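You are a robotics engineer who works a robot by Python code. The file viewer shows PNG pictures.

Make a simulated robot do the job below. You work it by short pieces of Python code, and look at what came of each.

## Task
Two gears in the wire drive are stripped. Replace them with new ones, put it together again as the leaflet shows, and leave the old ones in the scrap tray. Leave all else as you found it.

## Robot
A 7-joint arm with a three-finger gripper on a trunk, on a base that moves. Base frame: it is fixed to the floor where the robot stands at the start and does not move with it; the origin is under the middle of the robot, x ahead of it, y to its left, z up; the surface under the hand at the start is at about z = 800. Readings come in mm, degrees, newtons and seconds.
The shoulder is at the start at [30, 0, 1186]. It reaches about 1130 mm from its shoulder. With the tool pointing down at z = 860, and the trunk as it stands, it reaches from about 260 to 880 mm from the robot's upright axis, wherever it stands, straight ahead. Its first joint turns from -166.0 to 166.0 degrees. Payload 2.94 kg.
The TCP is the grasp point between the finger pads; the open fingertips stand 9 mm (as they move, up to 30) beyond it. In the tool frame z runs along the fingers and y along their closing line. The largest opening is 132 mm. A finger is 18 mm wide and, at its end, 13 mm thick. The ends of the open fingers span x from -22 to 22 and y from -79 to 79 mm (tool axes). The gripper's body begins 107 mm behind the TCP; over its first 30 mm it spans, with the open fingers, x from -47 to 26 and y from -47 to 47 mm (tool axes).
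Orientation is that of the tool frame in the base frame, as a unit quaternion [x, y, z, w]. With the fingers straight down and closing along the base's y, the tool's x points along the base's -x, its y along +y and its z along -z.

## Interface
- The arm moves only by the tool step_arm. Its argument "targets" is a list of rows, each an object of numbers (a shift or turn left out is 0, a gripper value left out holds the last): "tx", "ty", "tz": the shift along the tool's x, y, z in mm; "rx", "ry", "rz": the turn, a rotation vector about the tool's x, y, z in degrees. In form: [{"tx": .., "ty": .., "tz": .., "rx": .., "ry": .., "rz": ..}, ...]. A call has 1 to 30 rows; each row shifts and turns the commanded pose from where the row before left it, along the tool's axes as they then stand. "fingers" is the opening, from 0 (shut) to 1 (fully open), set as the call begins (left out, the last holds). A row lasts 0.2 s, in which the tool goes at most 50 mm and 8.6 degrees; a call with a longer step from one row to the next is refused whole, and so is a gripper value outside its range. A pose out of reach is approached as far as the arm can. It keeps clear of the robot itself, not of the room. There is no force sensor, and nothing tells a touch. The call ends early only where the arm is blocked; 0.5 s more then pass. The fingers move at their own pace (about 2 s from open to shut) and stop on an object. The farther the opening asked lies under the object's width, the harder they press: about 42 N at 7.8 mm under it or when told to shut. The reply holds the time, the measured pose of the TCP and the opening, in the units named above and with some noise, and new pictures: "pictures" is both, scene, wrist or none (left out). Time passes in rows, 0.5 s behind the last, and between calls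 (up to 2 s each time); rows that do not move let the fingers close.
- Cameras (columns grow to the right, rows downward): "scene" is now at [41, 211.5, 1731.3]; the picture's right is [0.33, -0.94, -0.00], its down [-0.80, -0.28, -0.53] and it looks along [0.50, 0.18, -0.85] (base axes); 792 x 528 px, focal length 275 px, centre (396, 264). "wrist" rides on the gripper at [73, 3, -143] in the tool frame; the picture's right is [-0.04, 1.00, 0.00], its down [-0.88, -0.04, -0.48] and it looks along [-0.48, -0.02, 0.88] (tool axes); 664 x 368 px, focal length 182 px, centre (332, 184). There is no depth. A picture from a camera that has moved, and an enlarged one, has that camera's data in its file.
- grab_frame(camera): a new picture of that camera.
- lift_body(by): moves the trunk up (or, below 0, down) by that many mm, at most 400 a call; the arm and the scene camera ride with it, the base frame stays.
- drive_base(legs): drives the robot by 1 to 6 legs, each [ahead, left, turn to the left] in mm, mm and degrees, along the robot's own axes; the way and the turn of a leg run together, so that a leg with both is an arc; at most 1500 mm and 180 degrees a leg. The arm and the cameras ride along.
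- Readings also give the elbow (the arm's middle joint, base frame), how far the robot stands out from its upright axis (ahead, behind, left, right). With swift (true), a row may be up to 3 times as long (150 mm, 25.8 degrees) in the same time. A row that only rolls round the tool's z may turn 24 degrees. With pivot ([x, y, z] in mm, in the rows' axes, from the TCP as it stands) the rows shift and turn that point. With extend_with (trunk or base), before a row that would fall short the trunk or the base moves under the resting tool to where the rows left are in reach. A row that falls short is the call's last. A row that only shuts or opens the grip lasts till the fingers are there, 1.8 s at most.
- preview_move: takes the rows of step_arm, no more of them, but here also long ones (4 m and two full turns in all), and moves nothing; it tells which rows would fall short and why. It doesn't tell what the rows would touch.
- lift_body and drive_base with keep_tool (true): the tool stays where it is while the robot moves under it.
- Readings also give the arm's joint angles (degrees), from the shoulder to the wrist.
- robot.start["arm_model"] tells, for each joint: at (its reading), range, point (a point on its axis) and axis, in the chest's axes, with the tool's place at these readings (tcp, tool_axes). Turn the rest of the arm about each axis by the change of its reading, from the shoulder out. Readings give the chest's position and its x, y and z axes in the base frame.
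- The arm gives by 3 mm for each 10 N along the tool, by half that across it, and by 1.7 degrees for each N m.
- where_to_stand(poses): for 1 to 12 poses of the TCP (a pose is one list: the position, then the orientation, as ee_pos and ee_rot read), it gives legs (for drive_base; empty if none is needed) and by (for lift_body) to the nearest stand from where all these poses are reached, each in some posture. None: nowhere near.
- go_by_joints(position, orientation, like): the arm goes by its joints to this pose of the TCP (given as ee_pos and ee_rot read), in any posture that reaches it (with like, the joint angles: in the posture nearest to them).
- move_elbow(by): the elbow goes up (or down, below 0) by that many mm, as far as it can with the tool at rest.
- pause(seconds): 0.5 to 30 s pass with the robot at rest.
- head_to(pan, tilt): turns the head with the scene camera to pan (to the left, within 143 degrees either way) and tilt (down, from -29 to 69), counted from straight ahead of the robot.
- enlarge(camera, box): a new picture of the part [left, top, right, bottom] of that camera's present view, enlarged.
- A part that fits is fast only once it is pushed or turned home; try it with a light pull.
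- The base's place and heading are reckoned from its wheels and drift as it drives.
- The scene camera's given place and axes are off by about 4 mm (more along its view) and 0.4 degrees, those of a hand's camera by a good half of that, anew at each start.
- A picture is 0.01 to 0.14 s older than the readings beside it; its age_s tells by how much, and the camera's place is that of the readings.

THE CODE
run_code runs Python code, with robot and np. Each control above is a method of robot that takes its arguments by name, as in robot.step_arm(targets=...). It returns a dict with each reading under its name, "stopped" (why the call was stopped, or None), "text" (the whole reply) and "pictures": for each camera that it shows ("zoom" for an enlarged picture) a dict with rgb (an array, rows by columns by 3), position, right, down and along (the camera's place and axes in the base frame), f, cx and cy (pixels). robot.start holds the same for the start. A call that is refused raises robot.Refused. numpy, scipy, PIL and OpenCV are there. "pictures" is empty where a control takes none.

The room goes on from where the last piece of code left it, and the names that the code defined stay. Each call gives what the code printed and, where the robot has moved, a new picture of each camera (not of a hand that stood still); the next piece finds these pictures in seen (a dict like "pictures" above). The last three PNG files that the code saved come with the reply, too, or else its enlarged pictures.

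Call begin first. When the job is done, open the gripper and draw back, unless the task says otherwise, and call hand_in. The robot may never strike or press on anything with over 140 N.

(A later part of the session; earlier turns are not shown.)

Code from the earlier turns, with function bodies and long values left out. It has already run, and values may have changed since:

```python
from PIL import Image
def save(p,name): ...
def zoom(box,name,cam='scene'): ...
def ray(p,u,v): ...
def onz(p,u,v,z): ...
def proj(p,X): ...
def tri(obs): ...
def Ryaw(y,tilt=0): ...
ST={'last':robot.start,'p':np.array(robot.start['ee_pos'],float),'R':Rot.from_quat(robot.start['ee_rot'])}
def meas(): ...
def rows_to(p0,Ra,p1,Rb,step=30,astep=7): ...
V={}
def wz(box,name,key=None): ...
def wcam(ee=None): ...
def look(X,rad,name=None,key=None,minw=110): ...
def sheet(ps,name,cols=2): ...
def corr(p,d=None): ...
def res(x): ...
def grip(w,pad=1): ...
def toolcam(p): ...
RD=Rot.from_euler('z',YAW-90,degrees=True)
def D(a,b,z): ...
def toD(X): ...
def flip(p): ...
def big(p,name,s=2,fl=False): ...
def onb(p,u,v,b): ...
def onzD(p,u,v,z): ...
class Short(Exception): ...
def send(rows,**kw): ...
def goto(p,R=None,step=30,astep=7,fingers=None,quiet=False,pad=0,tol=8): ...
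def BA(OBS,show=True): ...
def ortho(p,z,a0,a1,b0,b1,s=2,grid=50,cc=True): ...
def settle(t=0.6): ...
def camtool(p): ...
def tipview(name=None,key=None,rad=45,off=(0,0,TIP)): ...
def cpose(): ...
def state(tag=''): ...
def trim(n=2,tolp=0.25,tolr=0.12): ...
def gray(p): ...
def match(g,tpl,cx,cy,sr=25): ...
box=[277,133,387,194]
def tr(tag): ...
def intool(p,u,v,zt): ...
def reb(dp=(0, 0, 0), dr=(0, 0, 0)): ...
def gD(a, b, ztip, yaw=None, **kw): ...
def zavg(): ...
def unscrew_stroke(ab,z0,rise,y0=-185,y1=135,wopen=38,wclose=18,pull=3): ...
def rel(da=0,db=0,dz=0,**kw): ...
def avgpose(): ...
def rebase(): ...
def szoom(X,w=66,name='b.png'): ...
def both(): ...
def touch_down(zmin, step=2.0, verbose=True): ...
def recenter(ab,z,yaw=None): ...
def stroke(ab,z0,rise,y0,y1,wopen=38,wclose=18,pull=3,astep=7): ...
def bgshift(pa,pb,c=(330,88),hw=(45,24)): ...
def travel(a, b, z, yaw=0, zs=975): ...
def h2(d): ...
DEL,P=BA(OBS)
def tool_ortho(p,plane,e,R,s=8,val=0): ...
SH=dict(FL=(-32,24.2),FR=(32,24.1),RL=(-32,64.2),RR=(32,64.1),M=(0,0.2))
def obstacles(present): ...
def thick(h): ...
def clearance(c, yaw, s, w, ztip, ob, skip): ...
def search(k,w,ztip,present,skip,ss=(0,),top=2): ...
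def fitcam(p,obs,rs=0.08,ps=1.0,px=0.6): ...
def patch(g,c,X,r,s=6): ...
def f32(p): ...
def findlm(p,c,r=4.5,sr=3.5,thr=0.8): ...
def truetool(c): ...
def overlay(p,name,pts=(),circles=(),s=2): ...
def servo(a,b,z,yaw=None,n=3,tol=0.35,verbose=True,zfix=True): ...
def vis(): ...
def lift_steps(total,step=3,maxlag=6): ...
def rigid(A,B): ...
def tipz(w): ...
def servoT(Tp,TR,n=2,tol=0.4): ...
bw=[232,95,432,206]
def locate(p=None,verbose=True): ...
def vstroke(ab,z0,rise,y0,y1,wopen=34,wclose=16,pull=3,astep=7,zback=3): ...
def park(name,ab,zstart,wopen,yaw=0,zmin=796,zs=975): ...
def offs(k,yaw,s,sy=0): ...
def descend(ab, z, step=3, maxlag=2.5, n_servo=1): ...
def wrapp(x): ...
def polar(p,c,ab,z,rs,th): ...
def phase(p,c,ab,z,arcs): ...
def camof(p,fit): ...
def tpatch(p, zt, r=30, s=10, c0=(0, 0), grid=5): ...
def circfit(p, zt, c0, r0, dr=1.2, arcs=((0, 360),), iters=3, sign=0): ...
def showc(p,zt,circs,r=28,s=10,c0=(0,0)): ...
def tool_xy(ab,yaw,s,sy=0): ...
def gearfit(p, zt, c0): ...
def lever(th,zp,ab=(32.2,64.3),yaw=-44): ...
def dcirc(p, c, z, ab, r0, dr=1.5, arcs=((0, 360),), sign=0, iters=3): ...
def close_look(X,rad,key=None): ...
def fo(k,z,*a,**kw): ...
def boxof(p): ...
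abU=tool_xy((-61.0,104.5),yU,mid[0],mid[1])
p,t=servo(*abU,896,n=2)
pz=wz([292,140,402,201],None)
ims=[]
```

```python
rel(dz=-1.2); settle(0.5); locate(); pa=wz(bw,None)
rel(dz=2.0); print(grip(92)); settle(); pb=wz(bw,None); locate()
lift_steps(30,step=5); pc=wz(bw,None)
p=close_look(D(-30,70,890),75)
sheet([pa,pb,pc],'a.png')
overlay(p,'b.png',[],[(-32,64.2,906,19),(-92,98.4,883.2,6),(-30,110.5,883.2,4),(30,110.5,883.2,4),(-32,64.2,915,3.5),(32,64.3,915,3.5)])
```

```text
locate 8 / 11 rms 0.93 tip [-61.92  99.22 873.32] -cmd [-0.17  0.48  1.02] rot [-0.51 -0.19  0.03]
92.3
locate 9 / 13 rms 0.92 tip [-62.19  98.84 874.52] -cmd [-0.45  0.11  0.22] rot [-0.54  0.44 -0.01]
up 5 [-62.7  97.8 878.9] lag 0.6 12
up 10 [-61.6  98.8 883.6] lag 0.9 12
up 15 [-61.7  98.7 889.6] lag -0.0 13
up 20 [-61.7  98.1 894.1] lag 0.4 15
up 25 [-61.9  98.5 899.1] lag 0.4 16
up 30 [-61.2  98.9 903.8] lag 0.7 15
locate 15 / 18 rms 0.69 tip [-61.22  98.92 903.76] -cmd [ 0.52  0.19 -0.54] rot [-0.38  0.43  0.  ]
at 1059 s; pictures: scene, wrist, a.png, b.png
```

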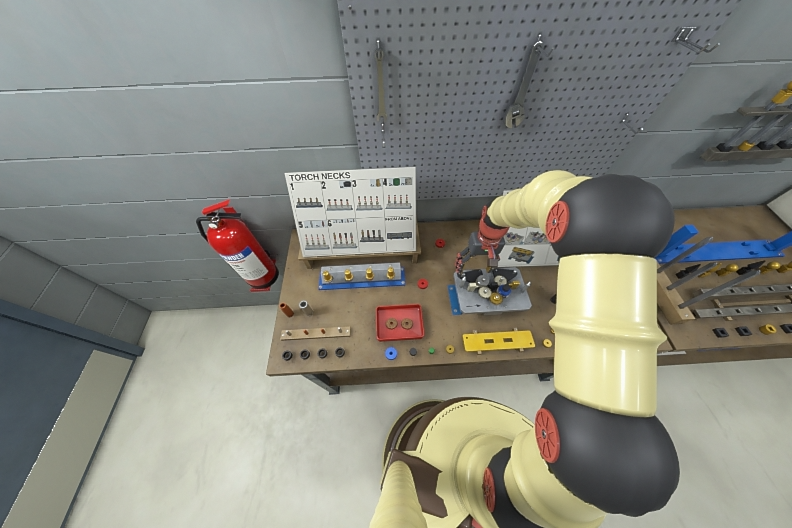

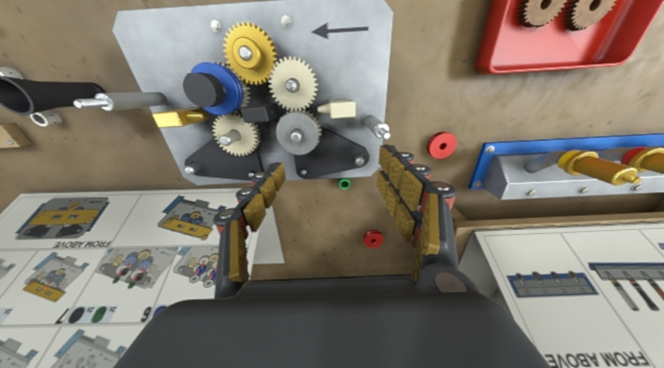

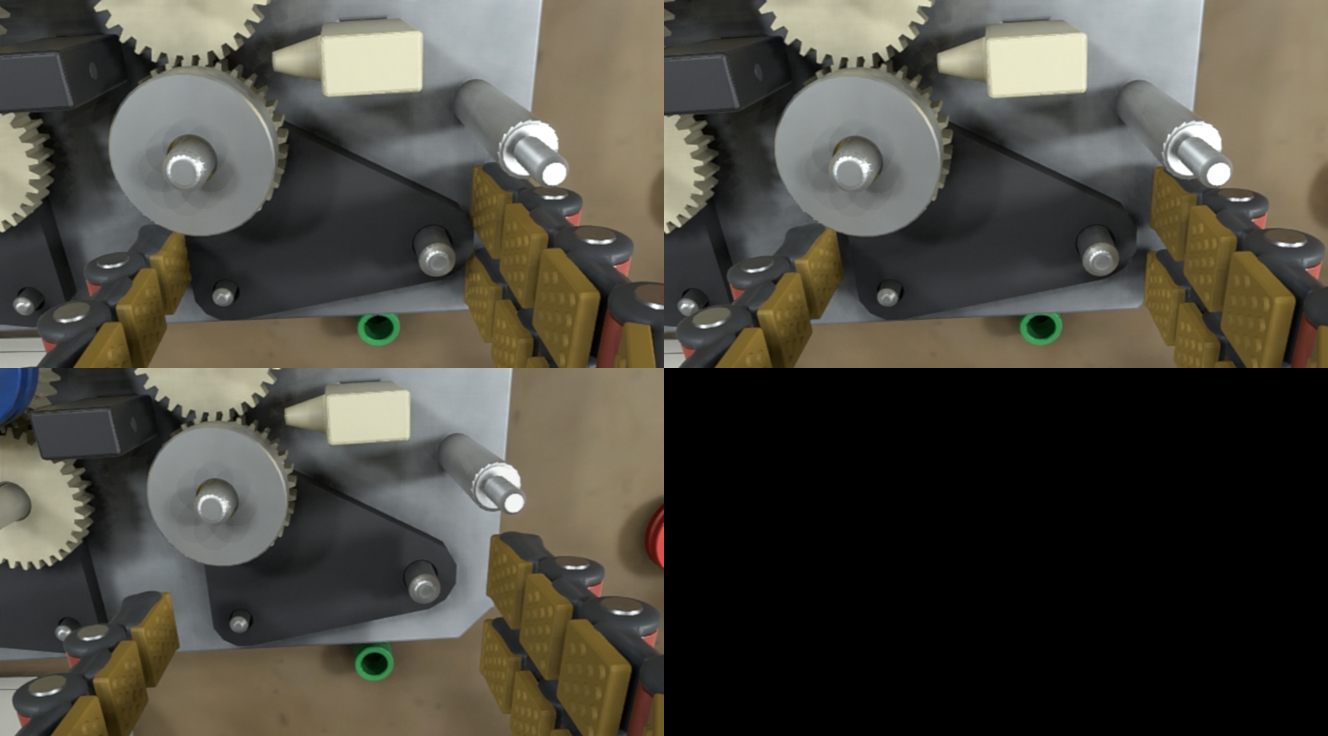

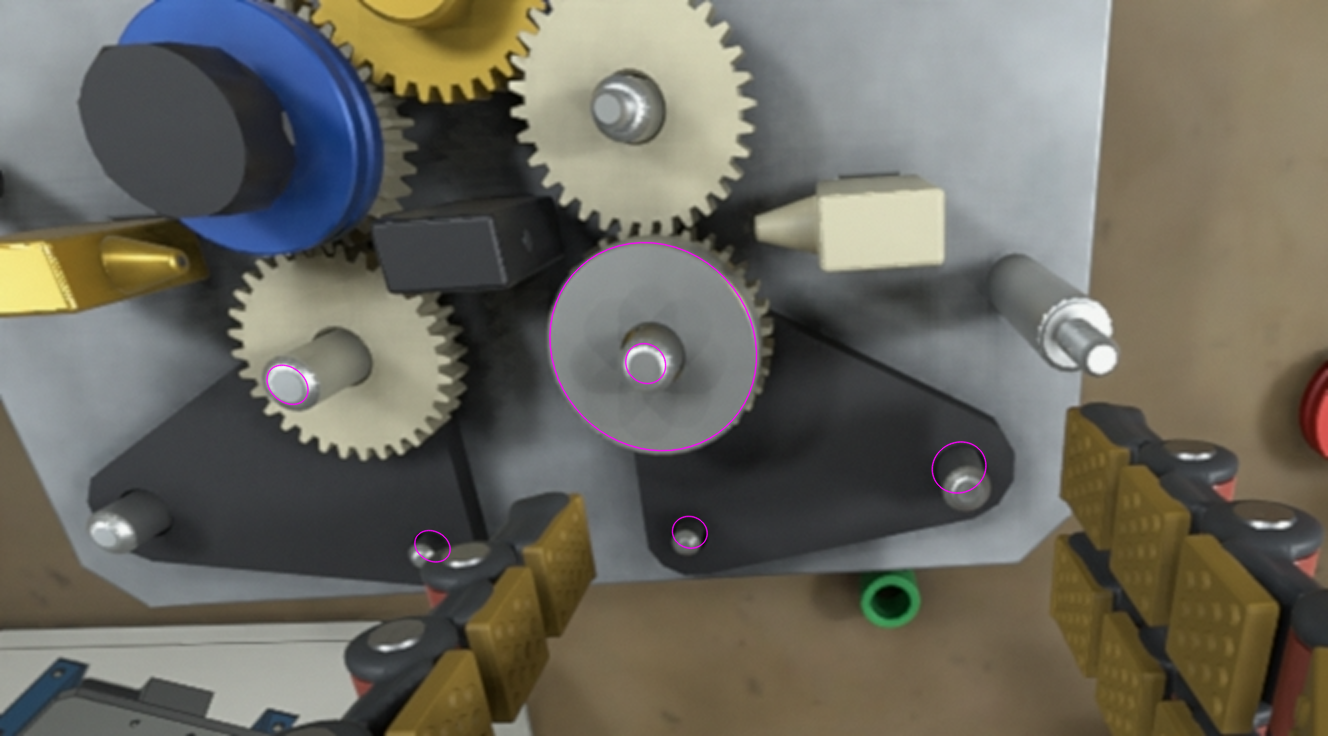

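```python
pres=['gFL','gFR','gRL','gRR','gM','rFR','cFR','rRL']
search('FL',44,897,pres,['rFL','gFL','shaftFL','collarFL'],ss=(0,-3,-5,-6,-7,5,6),top=2)
search('FL',42,897,pres,['rFL','gFL','shaftFL','collarFL'],ss=(0,-3,-5,-6,-7,5,6),top=2)
gD(*abU,975,quiet=True); grip(50)
travel(-362,-131,840,0); state()
pa=wz(box,None); pb=wz(bw,None)
sheet([pa,pb,V['rFLheld0'],V['rFLpark0'],V['rRRheld0'],V['rRRpark0']],'a.png')
```

```text
FL rFL w 44 z 897 s 0 [(np.float64(-2.8), 'cguide', 12), (np.float64(-6.1), 'gM', 152)]
FL rFL w 44 z 897 s -3 [(np.float64(0.1), 'cguide', 12), (np.float64(-6.4), 'nozzle', 132)]
FL rFL w 44 z 897 s -5 [(np.float64(2.1), 'cguide', 12), (np.float64(-6.5), 'nozzle', 136)]
FL rFL w 44 z 897 s -6 [(np.float64(3.1), 'cguide', 12), (np.float64(-6.5), 'nozzle', 138)]
FL rFL w 44 z 897 s -7 [(np.float64(3.0), 'gM', 12), (np.float64(-6.5), 'nozzle', -42)]
FL rFL w 44 z 897 s 5 [(np.float64(-4.9), 'gM', 150), (np.float64(-6.5), 'nozzle', -18)]
FL rFL w 44 z 897 s 6 [(np.float64(-5.1), 'gM', 152), (np.float64(-6.2), 'rRL', -18)]
FL rFL w 42 z 897 s 0 [(np.float64(-2.6), 'cguide', 12), (np.float64(-5.4), 'gM', 154)]
FL rFL w 42 z 897 s -3 [(np.float64(0.3), 'cguide', 12), (np.float64(-6.0), 'gM', 158)]
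FL rFL w 42 z 897 s -5 [(np.float64(2.3), 'cguide', 12), (np.float64(-6.1), 'nozzle', 136)]
FL rFL w 42 z 897 s -6 [(np.float64(3.3), 'cguide', 12), (np.float64(-6.1), 'nozzle', 138)]
FL rFL w 42 z 897 s -7 [(np.float64(3.1), 'cguide', 14), (np.float64(-6.1), 'nozzle', -42)]
FL rFL w 42 z 897 s 5 [(np.float64(-4.1), 'gM', 150), (np.float64(-6.5), 'nozzle', -18)]
FL rFL w 42 z 897 s 6 [(np.float64(-4.2), 'gM', 152), (np.float64(-6.4), 'nozzle', -16)]
 tip [-364.08 -129.46  838.67] -cmd [-2.08  1.54 -1.33] roterr [ 0.37 -0.03 -0.39] | read-cmd [-2.63  0.55  0.5 ] w 50.1
at 1067 s; pictures: scene, wrist, a.png
```

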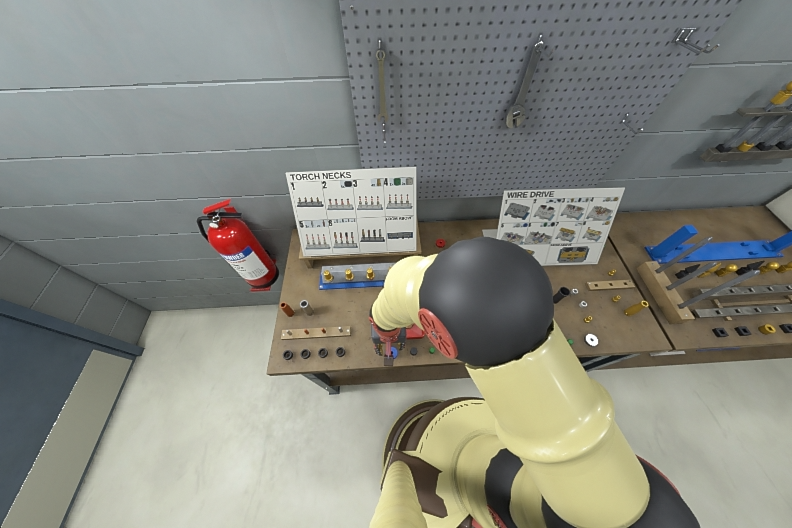

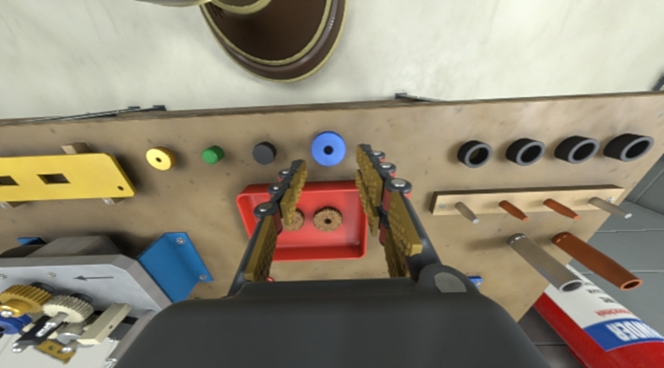

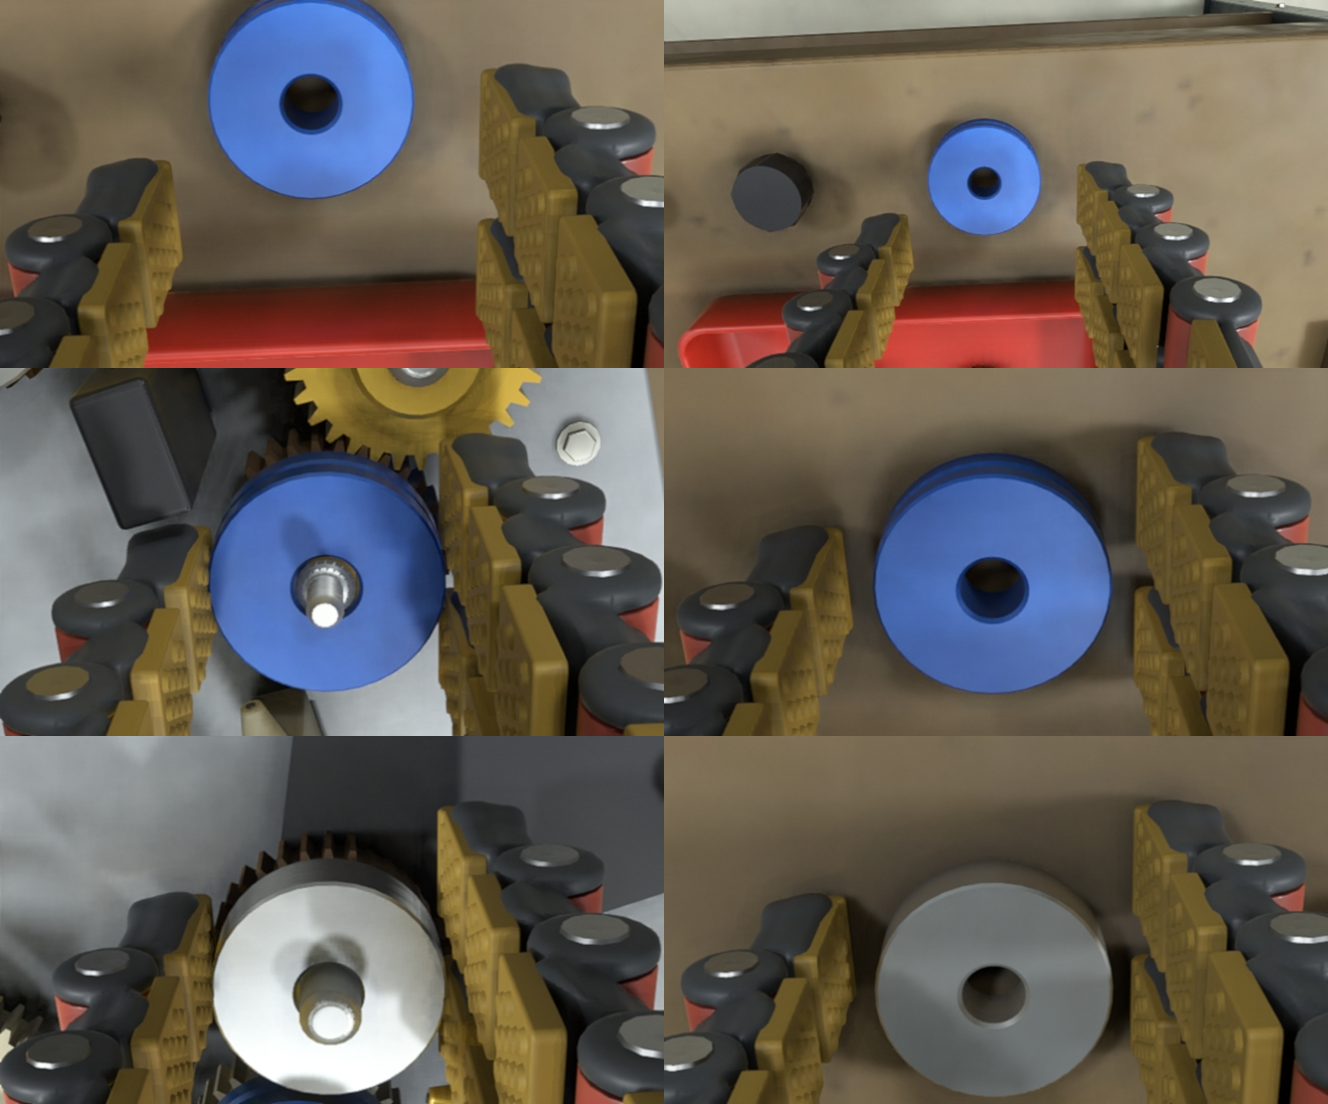

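```python
q=robot.enlarge(camera='scene',box=[494,183,626,271])['pictures']['zoom']; save(q,'b.png')
def tcpz(): return toD(cpose()[0])[2]
def align(ztop,r0,c0,target,dr=3,n=2,bx=None,tol=0.35):
    # part's top face at height ztop; move so that its centre comes to 'target' in the tool frame
    for i in range(n+1):
        p=wz(box if bx is None else bx,None); zt=(ST['p'][2]+tcpz())/2-ztop
        c,r,e=circfit(p,zt,c0,r0,dr=dr); print('align',np.round(c,2),round(r,2),round(e,2),'zt',round(zt,1))
        d=np.array(c)-target
        if np.linalg.norm(d)<tol or i==n: break
        assert np.linalg.norm(d)<25 and abs(r-r0)<1.5
        goto(ST['p']+ST['R'].apply([d[0],d[1],0]),quiet=True,step=5,pad=1); settle(0.5); c0=target; dr=2
    return p,zt,c,r
rebase(); gD(-362,-143,820,0,quiet=True,step=8); settle()
p=wz(box,None); zt=tcpz()-810.7; print(intool(p,*[330,200],zt))
c,r,e=circfit(p,zt,(-6,0),18.7,dr=4); print(c,r,e)
Image.fromarray(showc(p,zt,[(c,r)],c0=(-5,0))).save('a.png')
# reference: how the rolls sat in the hand when first taken
for k in ['rFLheld0','rFLpark0','rRRheld0','rRRpark0']:
    print(k,toD(V[k]['ee'][0]),circfit(V[k],21,(0 if 'FL' in k else -6.4,0),18.8,dr=2))
```

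```text
[-4.2  0.6 40.1]
[-5.9  0.3] 19.24323492394391 0.03149849980823127
rFLheld0 [-32.7  24.1 927.1] (array([0.3, 0.4]), np.float64(19.136339767879953), 0.07092934223504344)
rFLpark0 [-362.6 -137.1  832.7] (array([-0.1,  0.5]), np.float64(19.036280237085567), 0.025033906084912516)
rRRheld0 [ 30.3  70.9 926.4] (array([-6.7,  0.2]), np.float64(19.15152159615491), 0.024958170760648102)
rRRpark0 [ 314.3 -144.   831.8] (array([-6.6,  0.4]), np.float64(19.60234756982203), 0.029716554971246367)
at 1069 s; pictures: scene, wrist, b.png, a.png
```

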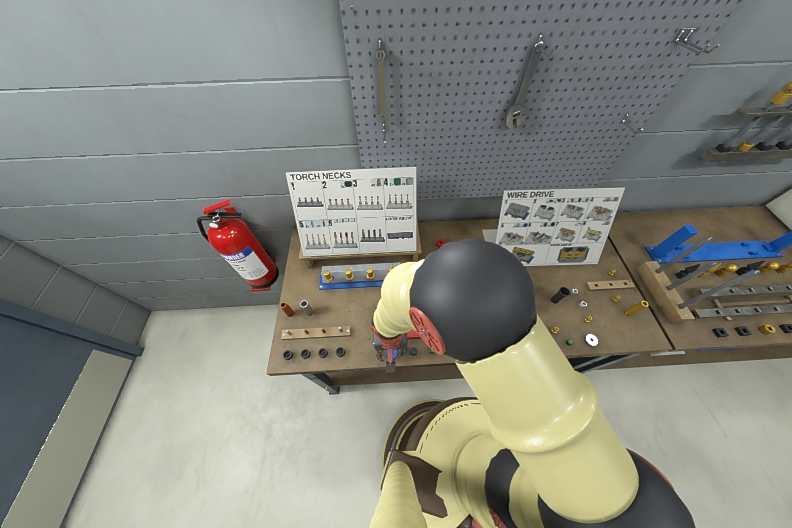

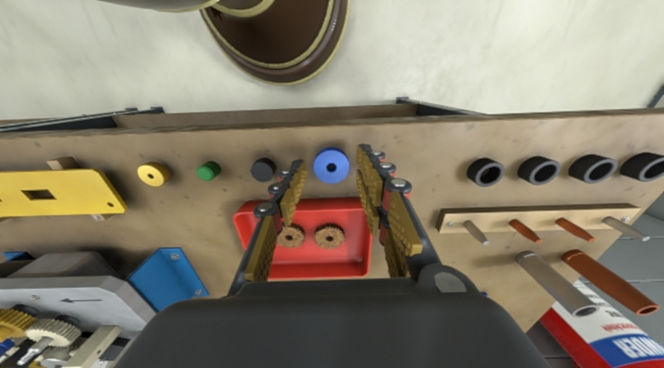

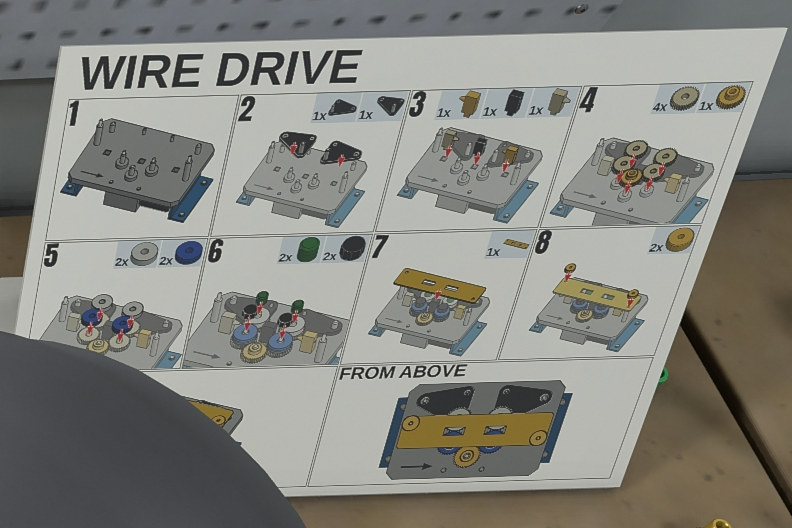

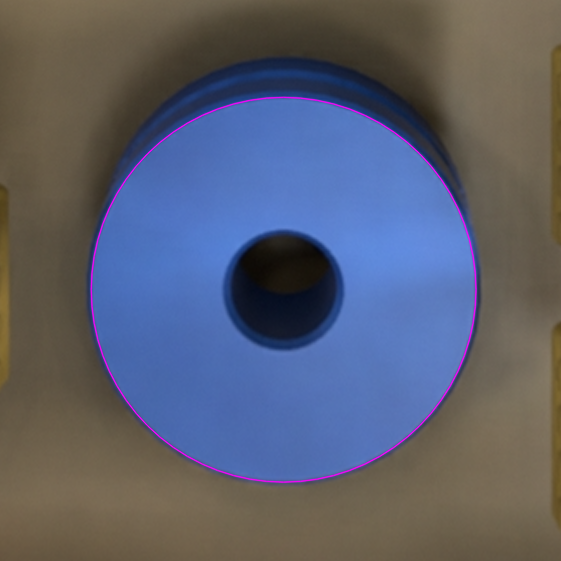

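```python
gD(-362,-143,803,0,quiet=True,step=5); settle()
p,zt,c,r=align(811.3,19.1,(-6,0.3),np.array([-6.3,0.3]),dr=2,tol=0.5)
print(grip(28)); settle(); pa=wz(box,None); state()
rel(dz=15,step=5); settle(); pb=wz(box,None); rel(dz=40,step=12); settle(); pc=wz(box,None)
for p in [pa,pb,pc]:
    print(circfit(p,zt,(-6.3,0.3),19.1,dr=1.5),circfit(p,zt,(-6.3,0.3),5.9,dr=0.8))
sheet([pa,pb,pc],'a.png')
```

```text
align [-5.9  0.4] 19.12 0.02 zt 21.9
37.5
 tip [-361.61 -142.03  804.32] -cmd [0.39 0.97 1.32] roterr [ 0.17 -0.2   0.11] | read-cmd [ 0.86 -0.72  0.  ] w 37.5
(array([-5.7,  0.3]), np.float64(19.031476768754235), 0.031908854888978766) (array([-5.7,  0.2]), np.float64(5.952197056709044), 0.003360914227455769)
(array([-5.7,  0.3]), np.float64(19.03761335733951), 0.03189232731817704) (array([-5.7,  0.2]), np.float64(5.949137589320904), 0.006034259766829031)
(array([-5.8,  0.2]), np.float64(19.092816076268793), 0.035637544671354604) (array([-5.7,  0.2]), np.float64(5.9642660048045695), 0.0010790807508174183)
at 1076 s; pictures: scene, wrist, a.png
```

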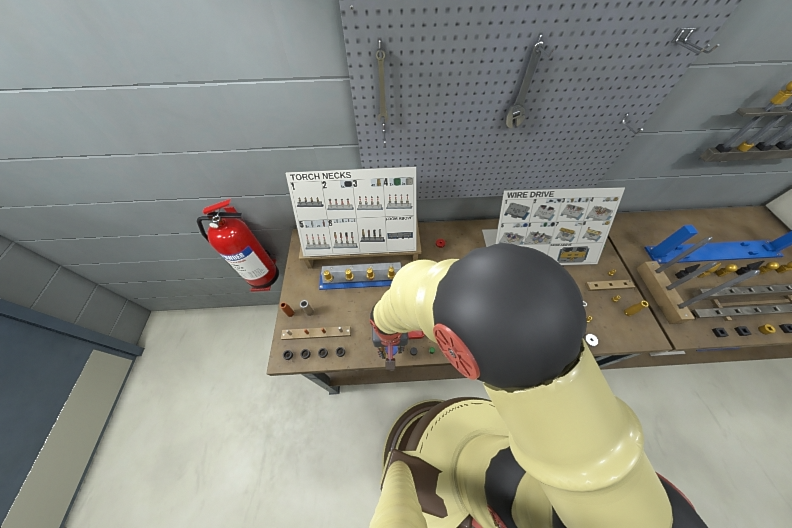

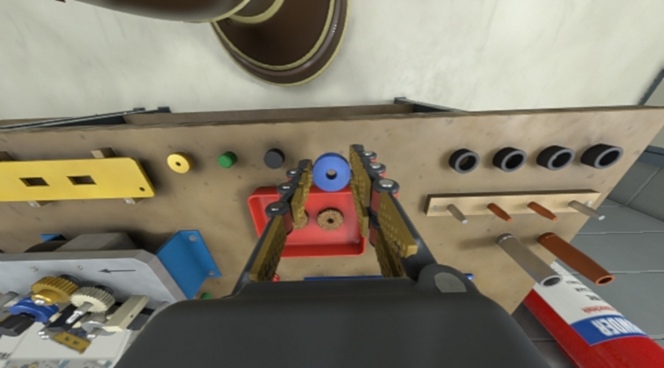

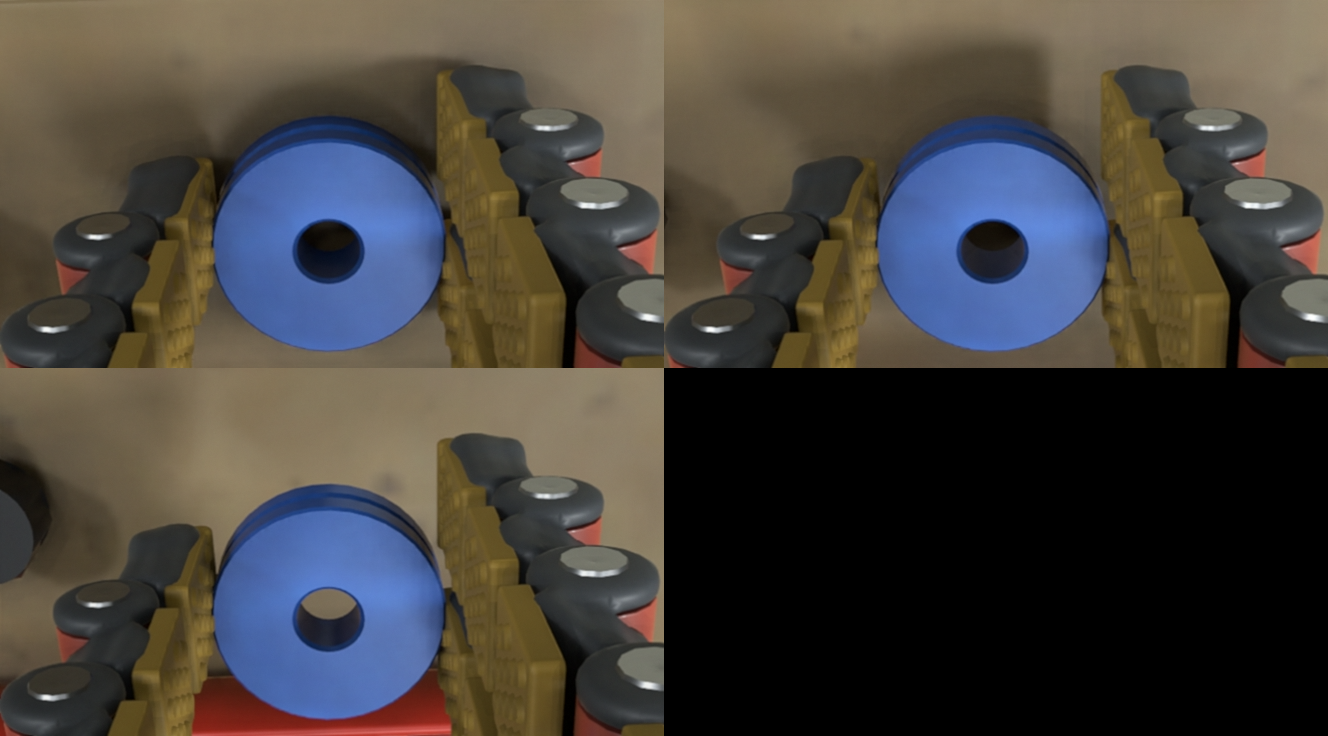

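```python
ab=tool_xy(SH['FL'],12,-5.7,0.25); print(ab, clearance(SH['FL'],12,-5.7,44,897.9,obstacles(pres),['rFL','gFL','shaftFL','collarFL']))
travel(*ab,935,12); servo(*ab,935,n=2)
gD(*ab,922,quiet=True,step=5); p,t=servo(*ab,922,n=2); pa=wz(box,None)
ims=[pa]
for z in [916,911]:
    ok=descend(ab,z,step=3,maxlag=2.2); ims.append(wz(box,None))
    if not ok: break
sheet(ims,'a.png')
```

```text
(np.float64(-30.57036646215532), np.float64(18.676536598521743)) (np.float64(2.8288763427741728), 'cguide')
servo 13 err [-0.75  0.8   1.35] rot [ 0.14 -0.03  0.3 ]
servo 14 err [ 0.45 -0.08  0.56] rot [ 0.14 -0.14  0.3 ]
servo 14 err [ 0.26 -0.26 -0.64] rot [ 0.08 -0.12  0.3 ]
servo 14 err [ 0.32 -0.5  -0.18] rot [ 0.07 -0.16  0.28]
servo 14 err [ 0.37 -0.42 -0.43] rot [ 0.12 -0.16  0.29]
servo 13 err [-0.17 -0.04  0.56] rot [ 0.14 -0.14  0.26]
  down 919.0 err [0.4 0.1 0.4] 13
  down 916 err [-0.2  0.2  0.3] 12
  down 913.0 err [ 0.2 -0.3  0.7] 13
  down 911 err [-0.2  0.2  0.9] 13
at 1090 s; pictures: scene, wrist, a.png
```

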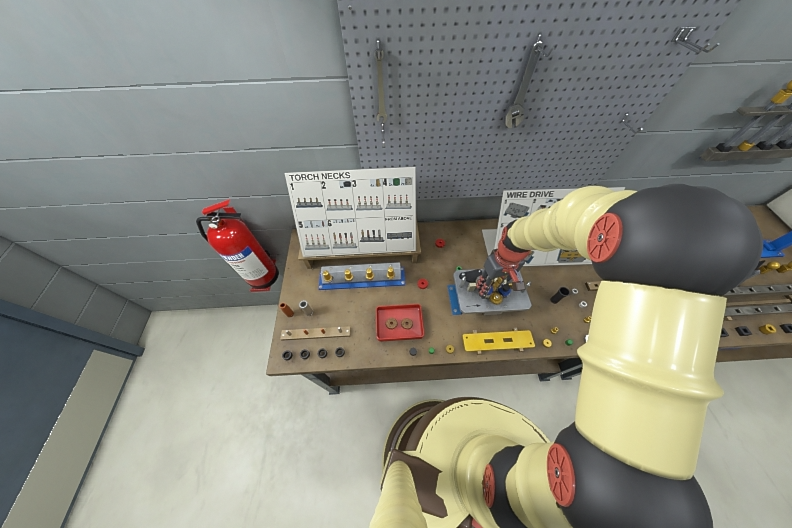

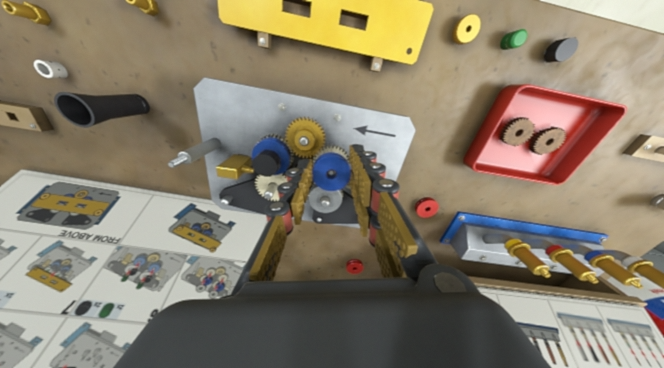

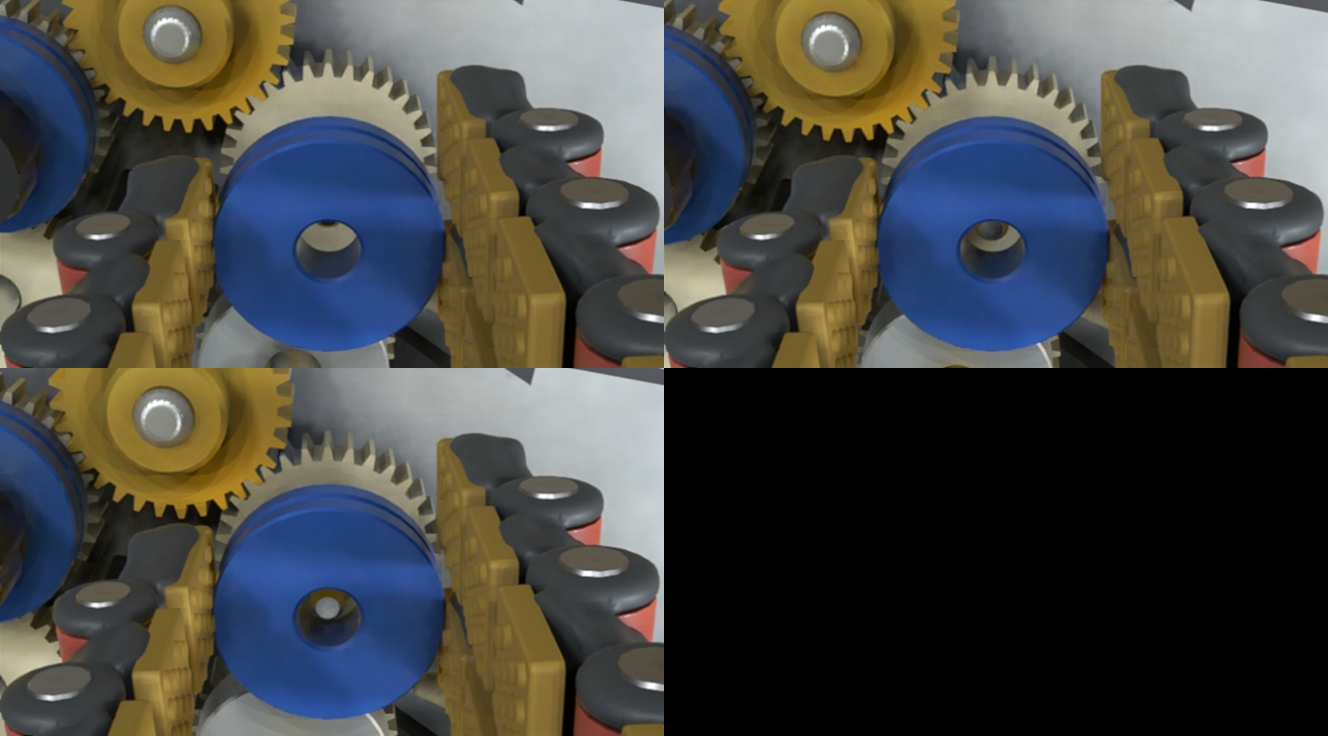

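```python
ims=[]
for z in [906,901,897.5,895.5]:
    ok=descend(ab,z,step=2.5,maxlag=2.0); ims.append(wz(box,None))
    if not ok: break
sheet(ims,'a.png')
```

```text
down 908.5 err [ 0.2 -0.4 -0. ] 14
  down 906 err [0.  0.1 1.3] 13
  down 903.5 err [-0.2  0.4  1.1] 13
  down 901 err [-0.   0.4  1.7] 12
  down 898.5 err [-0.5  0.5  1.2] 13
  down 897.5 err [-0.2  0.3  0.6] 14
  down 895.5 err [-0.4  0.4  1.6] 14
at 1093 s; pictures: scene, wrist, a.png
```

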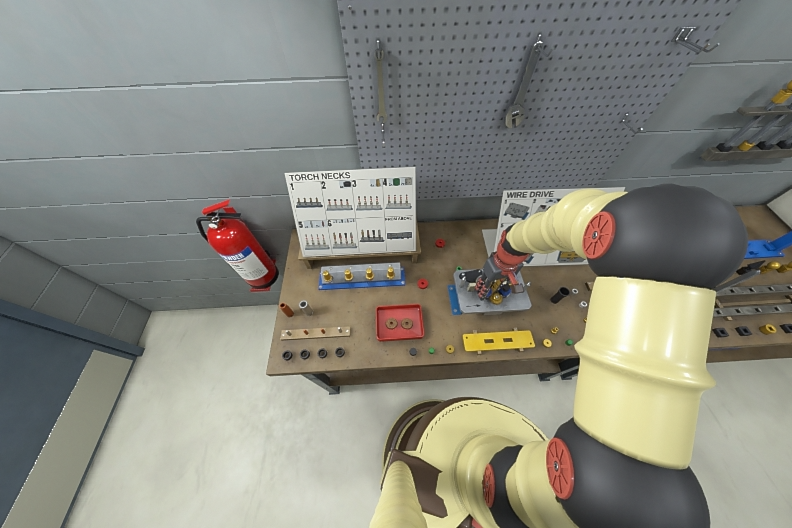

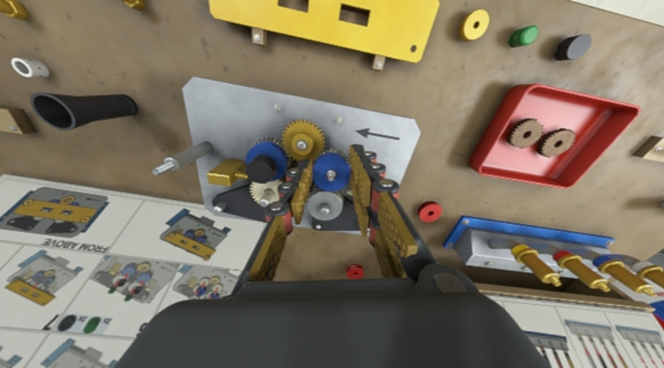

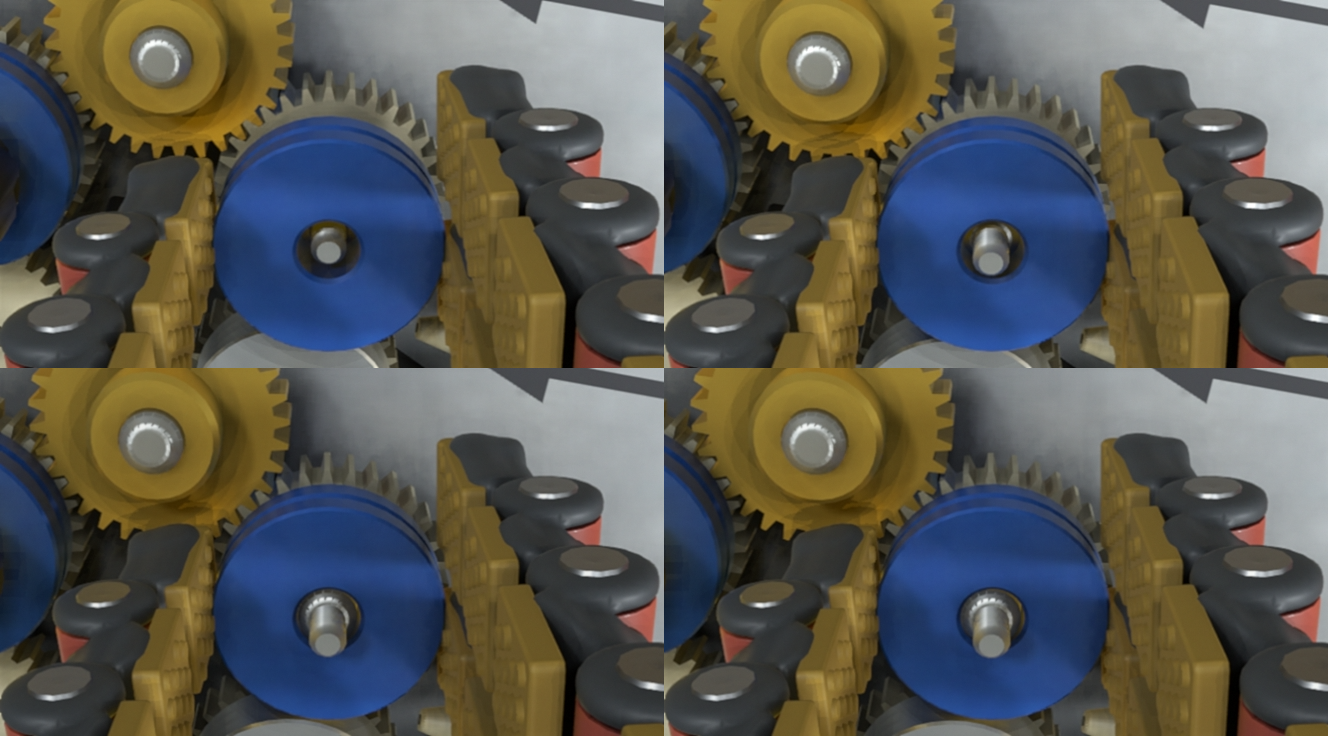

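```python
rel(dz=1.5); print(grip(44)); settle(); pa=wz(box,None)
ok=lift_steps(32,step=4)
p=close_look(D(0,40,900),55); overlay(p,'b.png',[],[(-32,24.2,906,19.1),(32,24.1,906,19.1),(-32,64.2,906,19.3)])
assert ok
gD(*ab,975,quiet=True); grip(50)
travel(314.5,-144,822,0); state()
p=wz(box,None); zt=tcpz()-811; c,r,e=circfit(p,zt,(-6.5,0),19.3,dr=4); print(c,r,e)
sheet([pa,p,showc(p,zt,[(c,r)],c0=(-5,0),s=6)],'a.png')
```

```text
43.4
up 4 [-30.8  19.1 900.5] lag 0.8 14
up 8 [-30.6  19.  905.4] lag -0.1 13
up 12 [-30.5  19.9 908. ] lag 1.2 13
up 16 [-30.1  19.  913.2] lag 0.1 13
up 20 [-31.   18.3 916.6] lag 0.6 13
up 24 [-31.4  19.1 920.8] lag 0.4 14
up 28 [-31.1  18.6 924.5] lag 0.8 13
up 32 [-31.5  18.4 929.3] lag -0.1 15
locate 15 / 17 rms 0.75 tip [-31.49  18.41 929.33] -cmd [-0.92 -0.27  0.33] rot [0.08 0.25 0.29]
 tip [ 315.29 -142.3   822.04] -cmd [0.79 1.7  0.04] roterr [-0.37 -0.21 -0.25] | read-cmd [-0.67  1.46 -0.7 ] w 49.6
[-4.9  0.6] 19.520687765930727 0.04636401216228947
at 1110 s; pictures: scene, wrist, b.png, a.png
```

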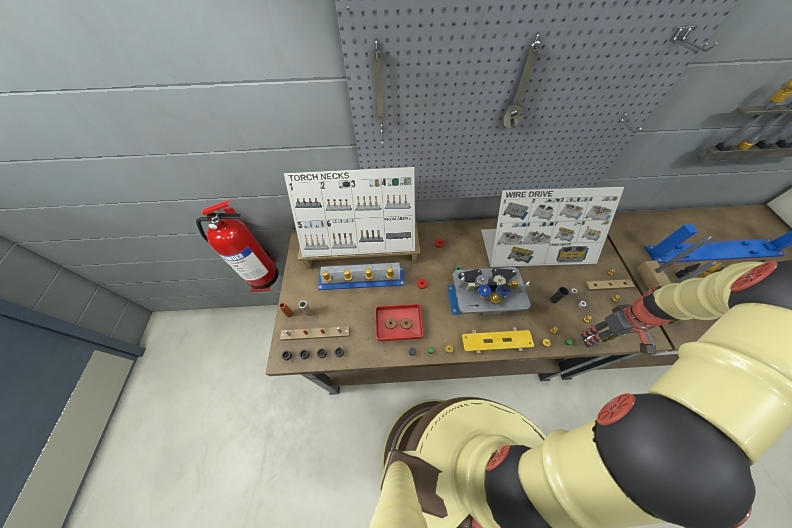

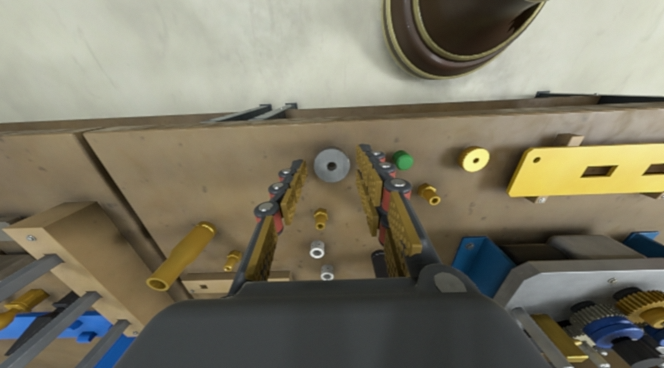

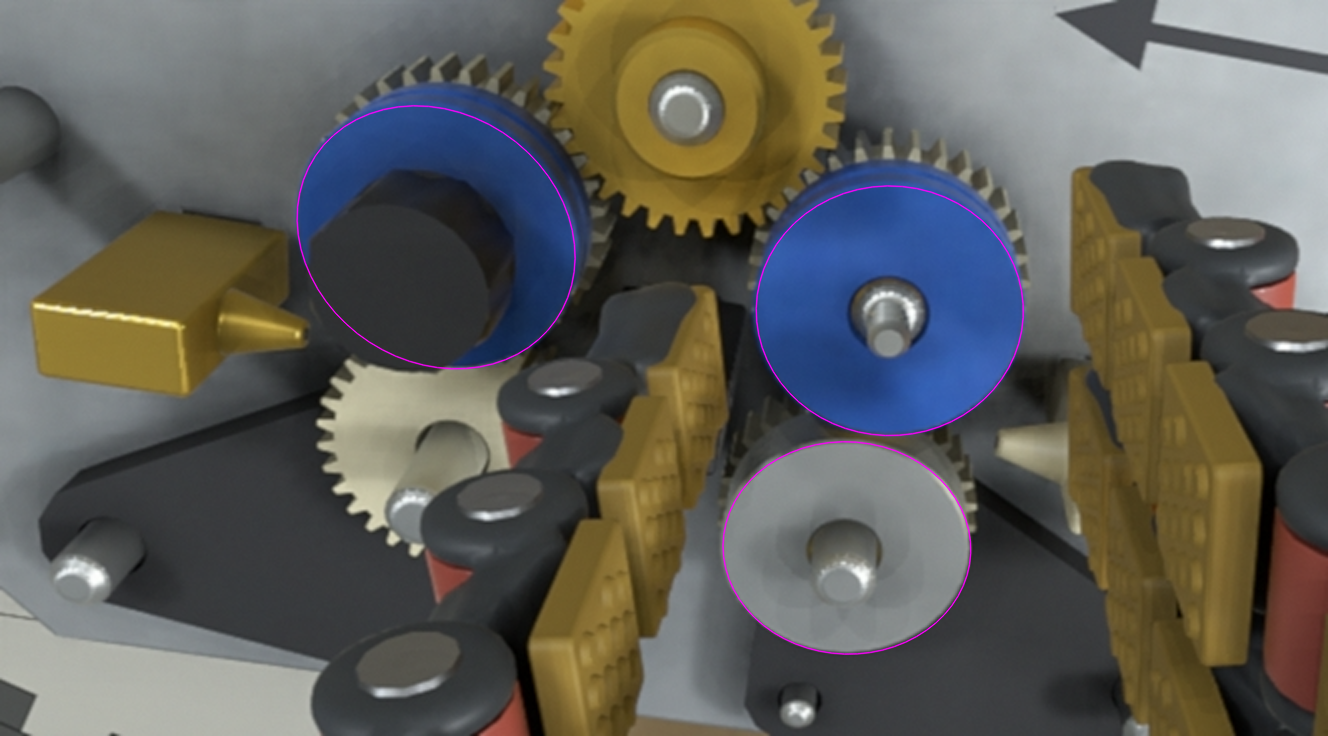

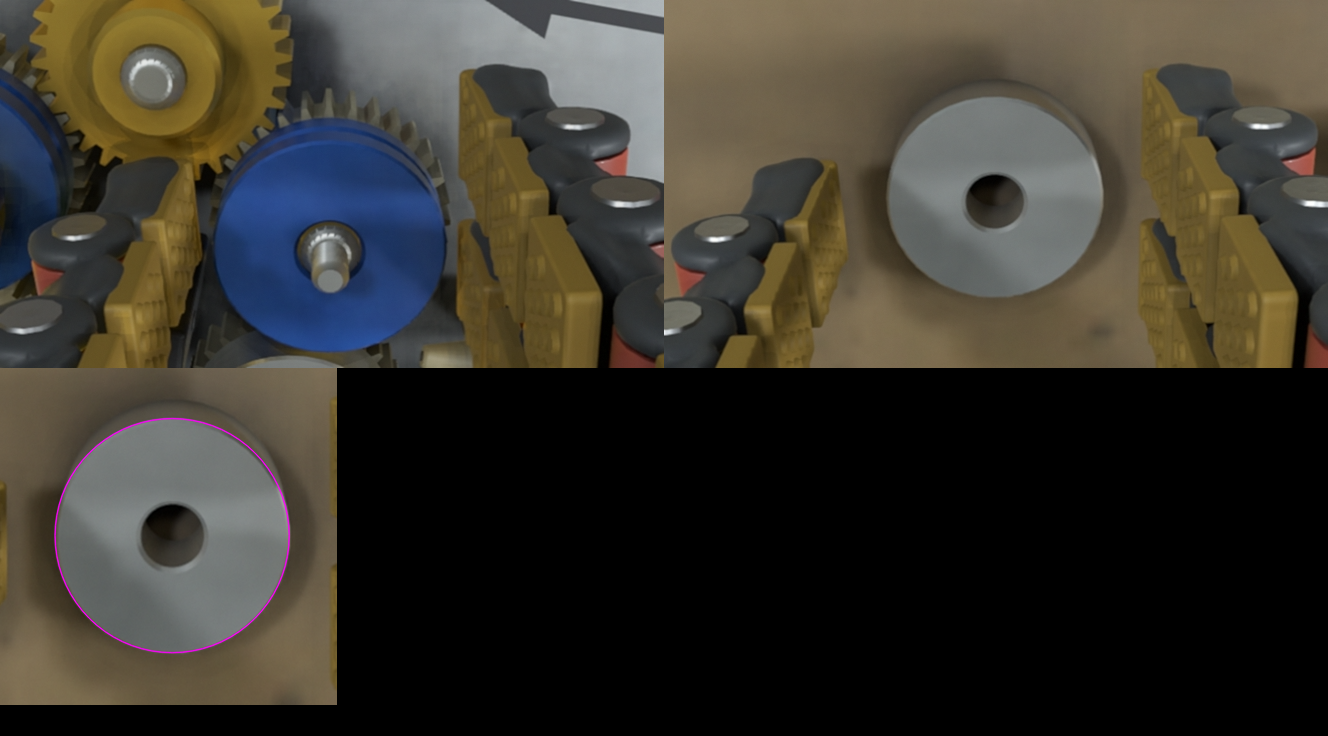

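```python
rebase(); gD(314.8,-144,802.5,0,quiet=True,step=5); settle()
p,zt,c,r=align(811.0,19.4,(-6.3,0.3),np.array([-6.5,0.3]),dr=2.5,tol=0.5)
print(grip(28)); settle(); pa=wz(box,None); state()
rel(dz=15,step=5); settle(); pb=wz(box,None); rel(dz=40,step=12); settle(); pc=wz(box,None)
for p in [pa,pb,pc,V['rRRheld0']]:
    with np.printoptions(precision=2): print(circfit(p,zt,(-6.3,0.3),19.1,dr=1.5),circfit(p,zt,(-6.3,0.3),5.9,dr=0.8))
sheet([pa,pb,pc,V['rRRheld0']],'a.png')
pres=['gFL','gFR','gRL','gRR','gM','rFR','cFR','rRL','rFL']
search('RR',44,897,pres,['rRR','gRR','shaftRR','collarRR'],ss=(-6,-6.5,-7),top=1)
```

```text
align [-6.5  1.5] 19.5 0.05 zt 22.8
align [-5.6  0.7] 19.43 0.03 zt 22.3
align [-7.1 -0.3] 19.48 0.03 zt 21.9
37.3
 tip [ 314.42 -142.97  803.52] -cmd [1.2  1.93 1.02] roterr [ 0.01 -0.01  0.18] | read-cmd [-0.77  0.    0.  ] w 37.3
(array([-7.24,  0.25]), np.float64(19.43254772518907), 0.05131558897641142) (array([-7.14,  0.28]), np.float64(5.273736529990612), 0.024173393503094776)
(array([-7.19,  0.4 ]), np.float64(19.34499851795948), 0.08363987755330804) (array([-7.13,  0.26]), np.float64(5.302599944390151), 0.03749329972801885)
(array([-7.2 ,  0.11]), np.float64(19.33439322791131), 0.07627458744575044) (array([-6.95,  0.21]), np.float64(5.456020756811763), 0.0669838545368262)
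(array([-7.08,  0.21]), np.float64(19.246828001242605), 0.02594143629029766) (array([-7.04,  0.23]), np.float64(6.007098066409921), 0.014522213742083068)
RR rRR w 44 z 897 s -6 [(np.float64(2.7), 'rguide', -170)]
RR rRR w 44 z 897 s -6.5 [(np.float64(3.2), 'rguide', -170)]
RR rRR w 44 z 897 s -7 [(np.float64(3.7), 'rguide', -170)]
at 1119 s; pictures: scene, wrist, a.png
```

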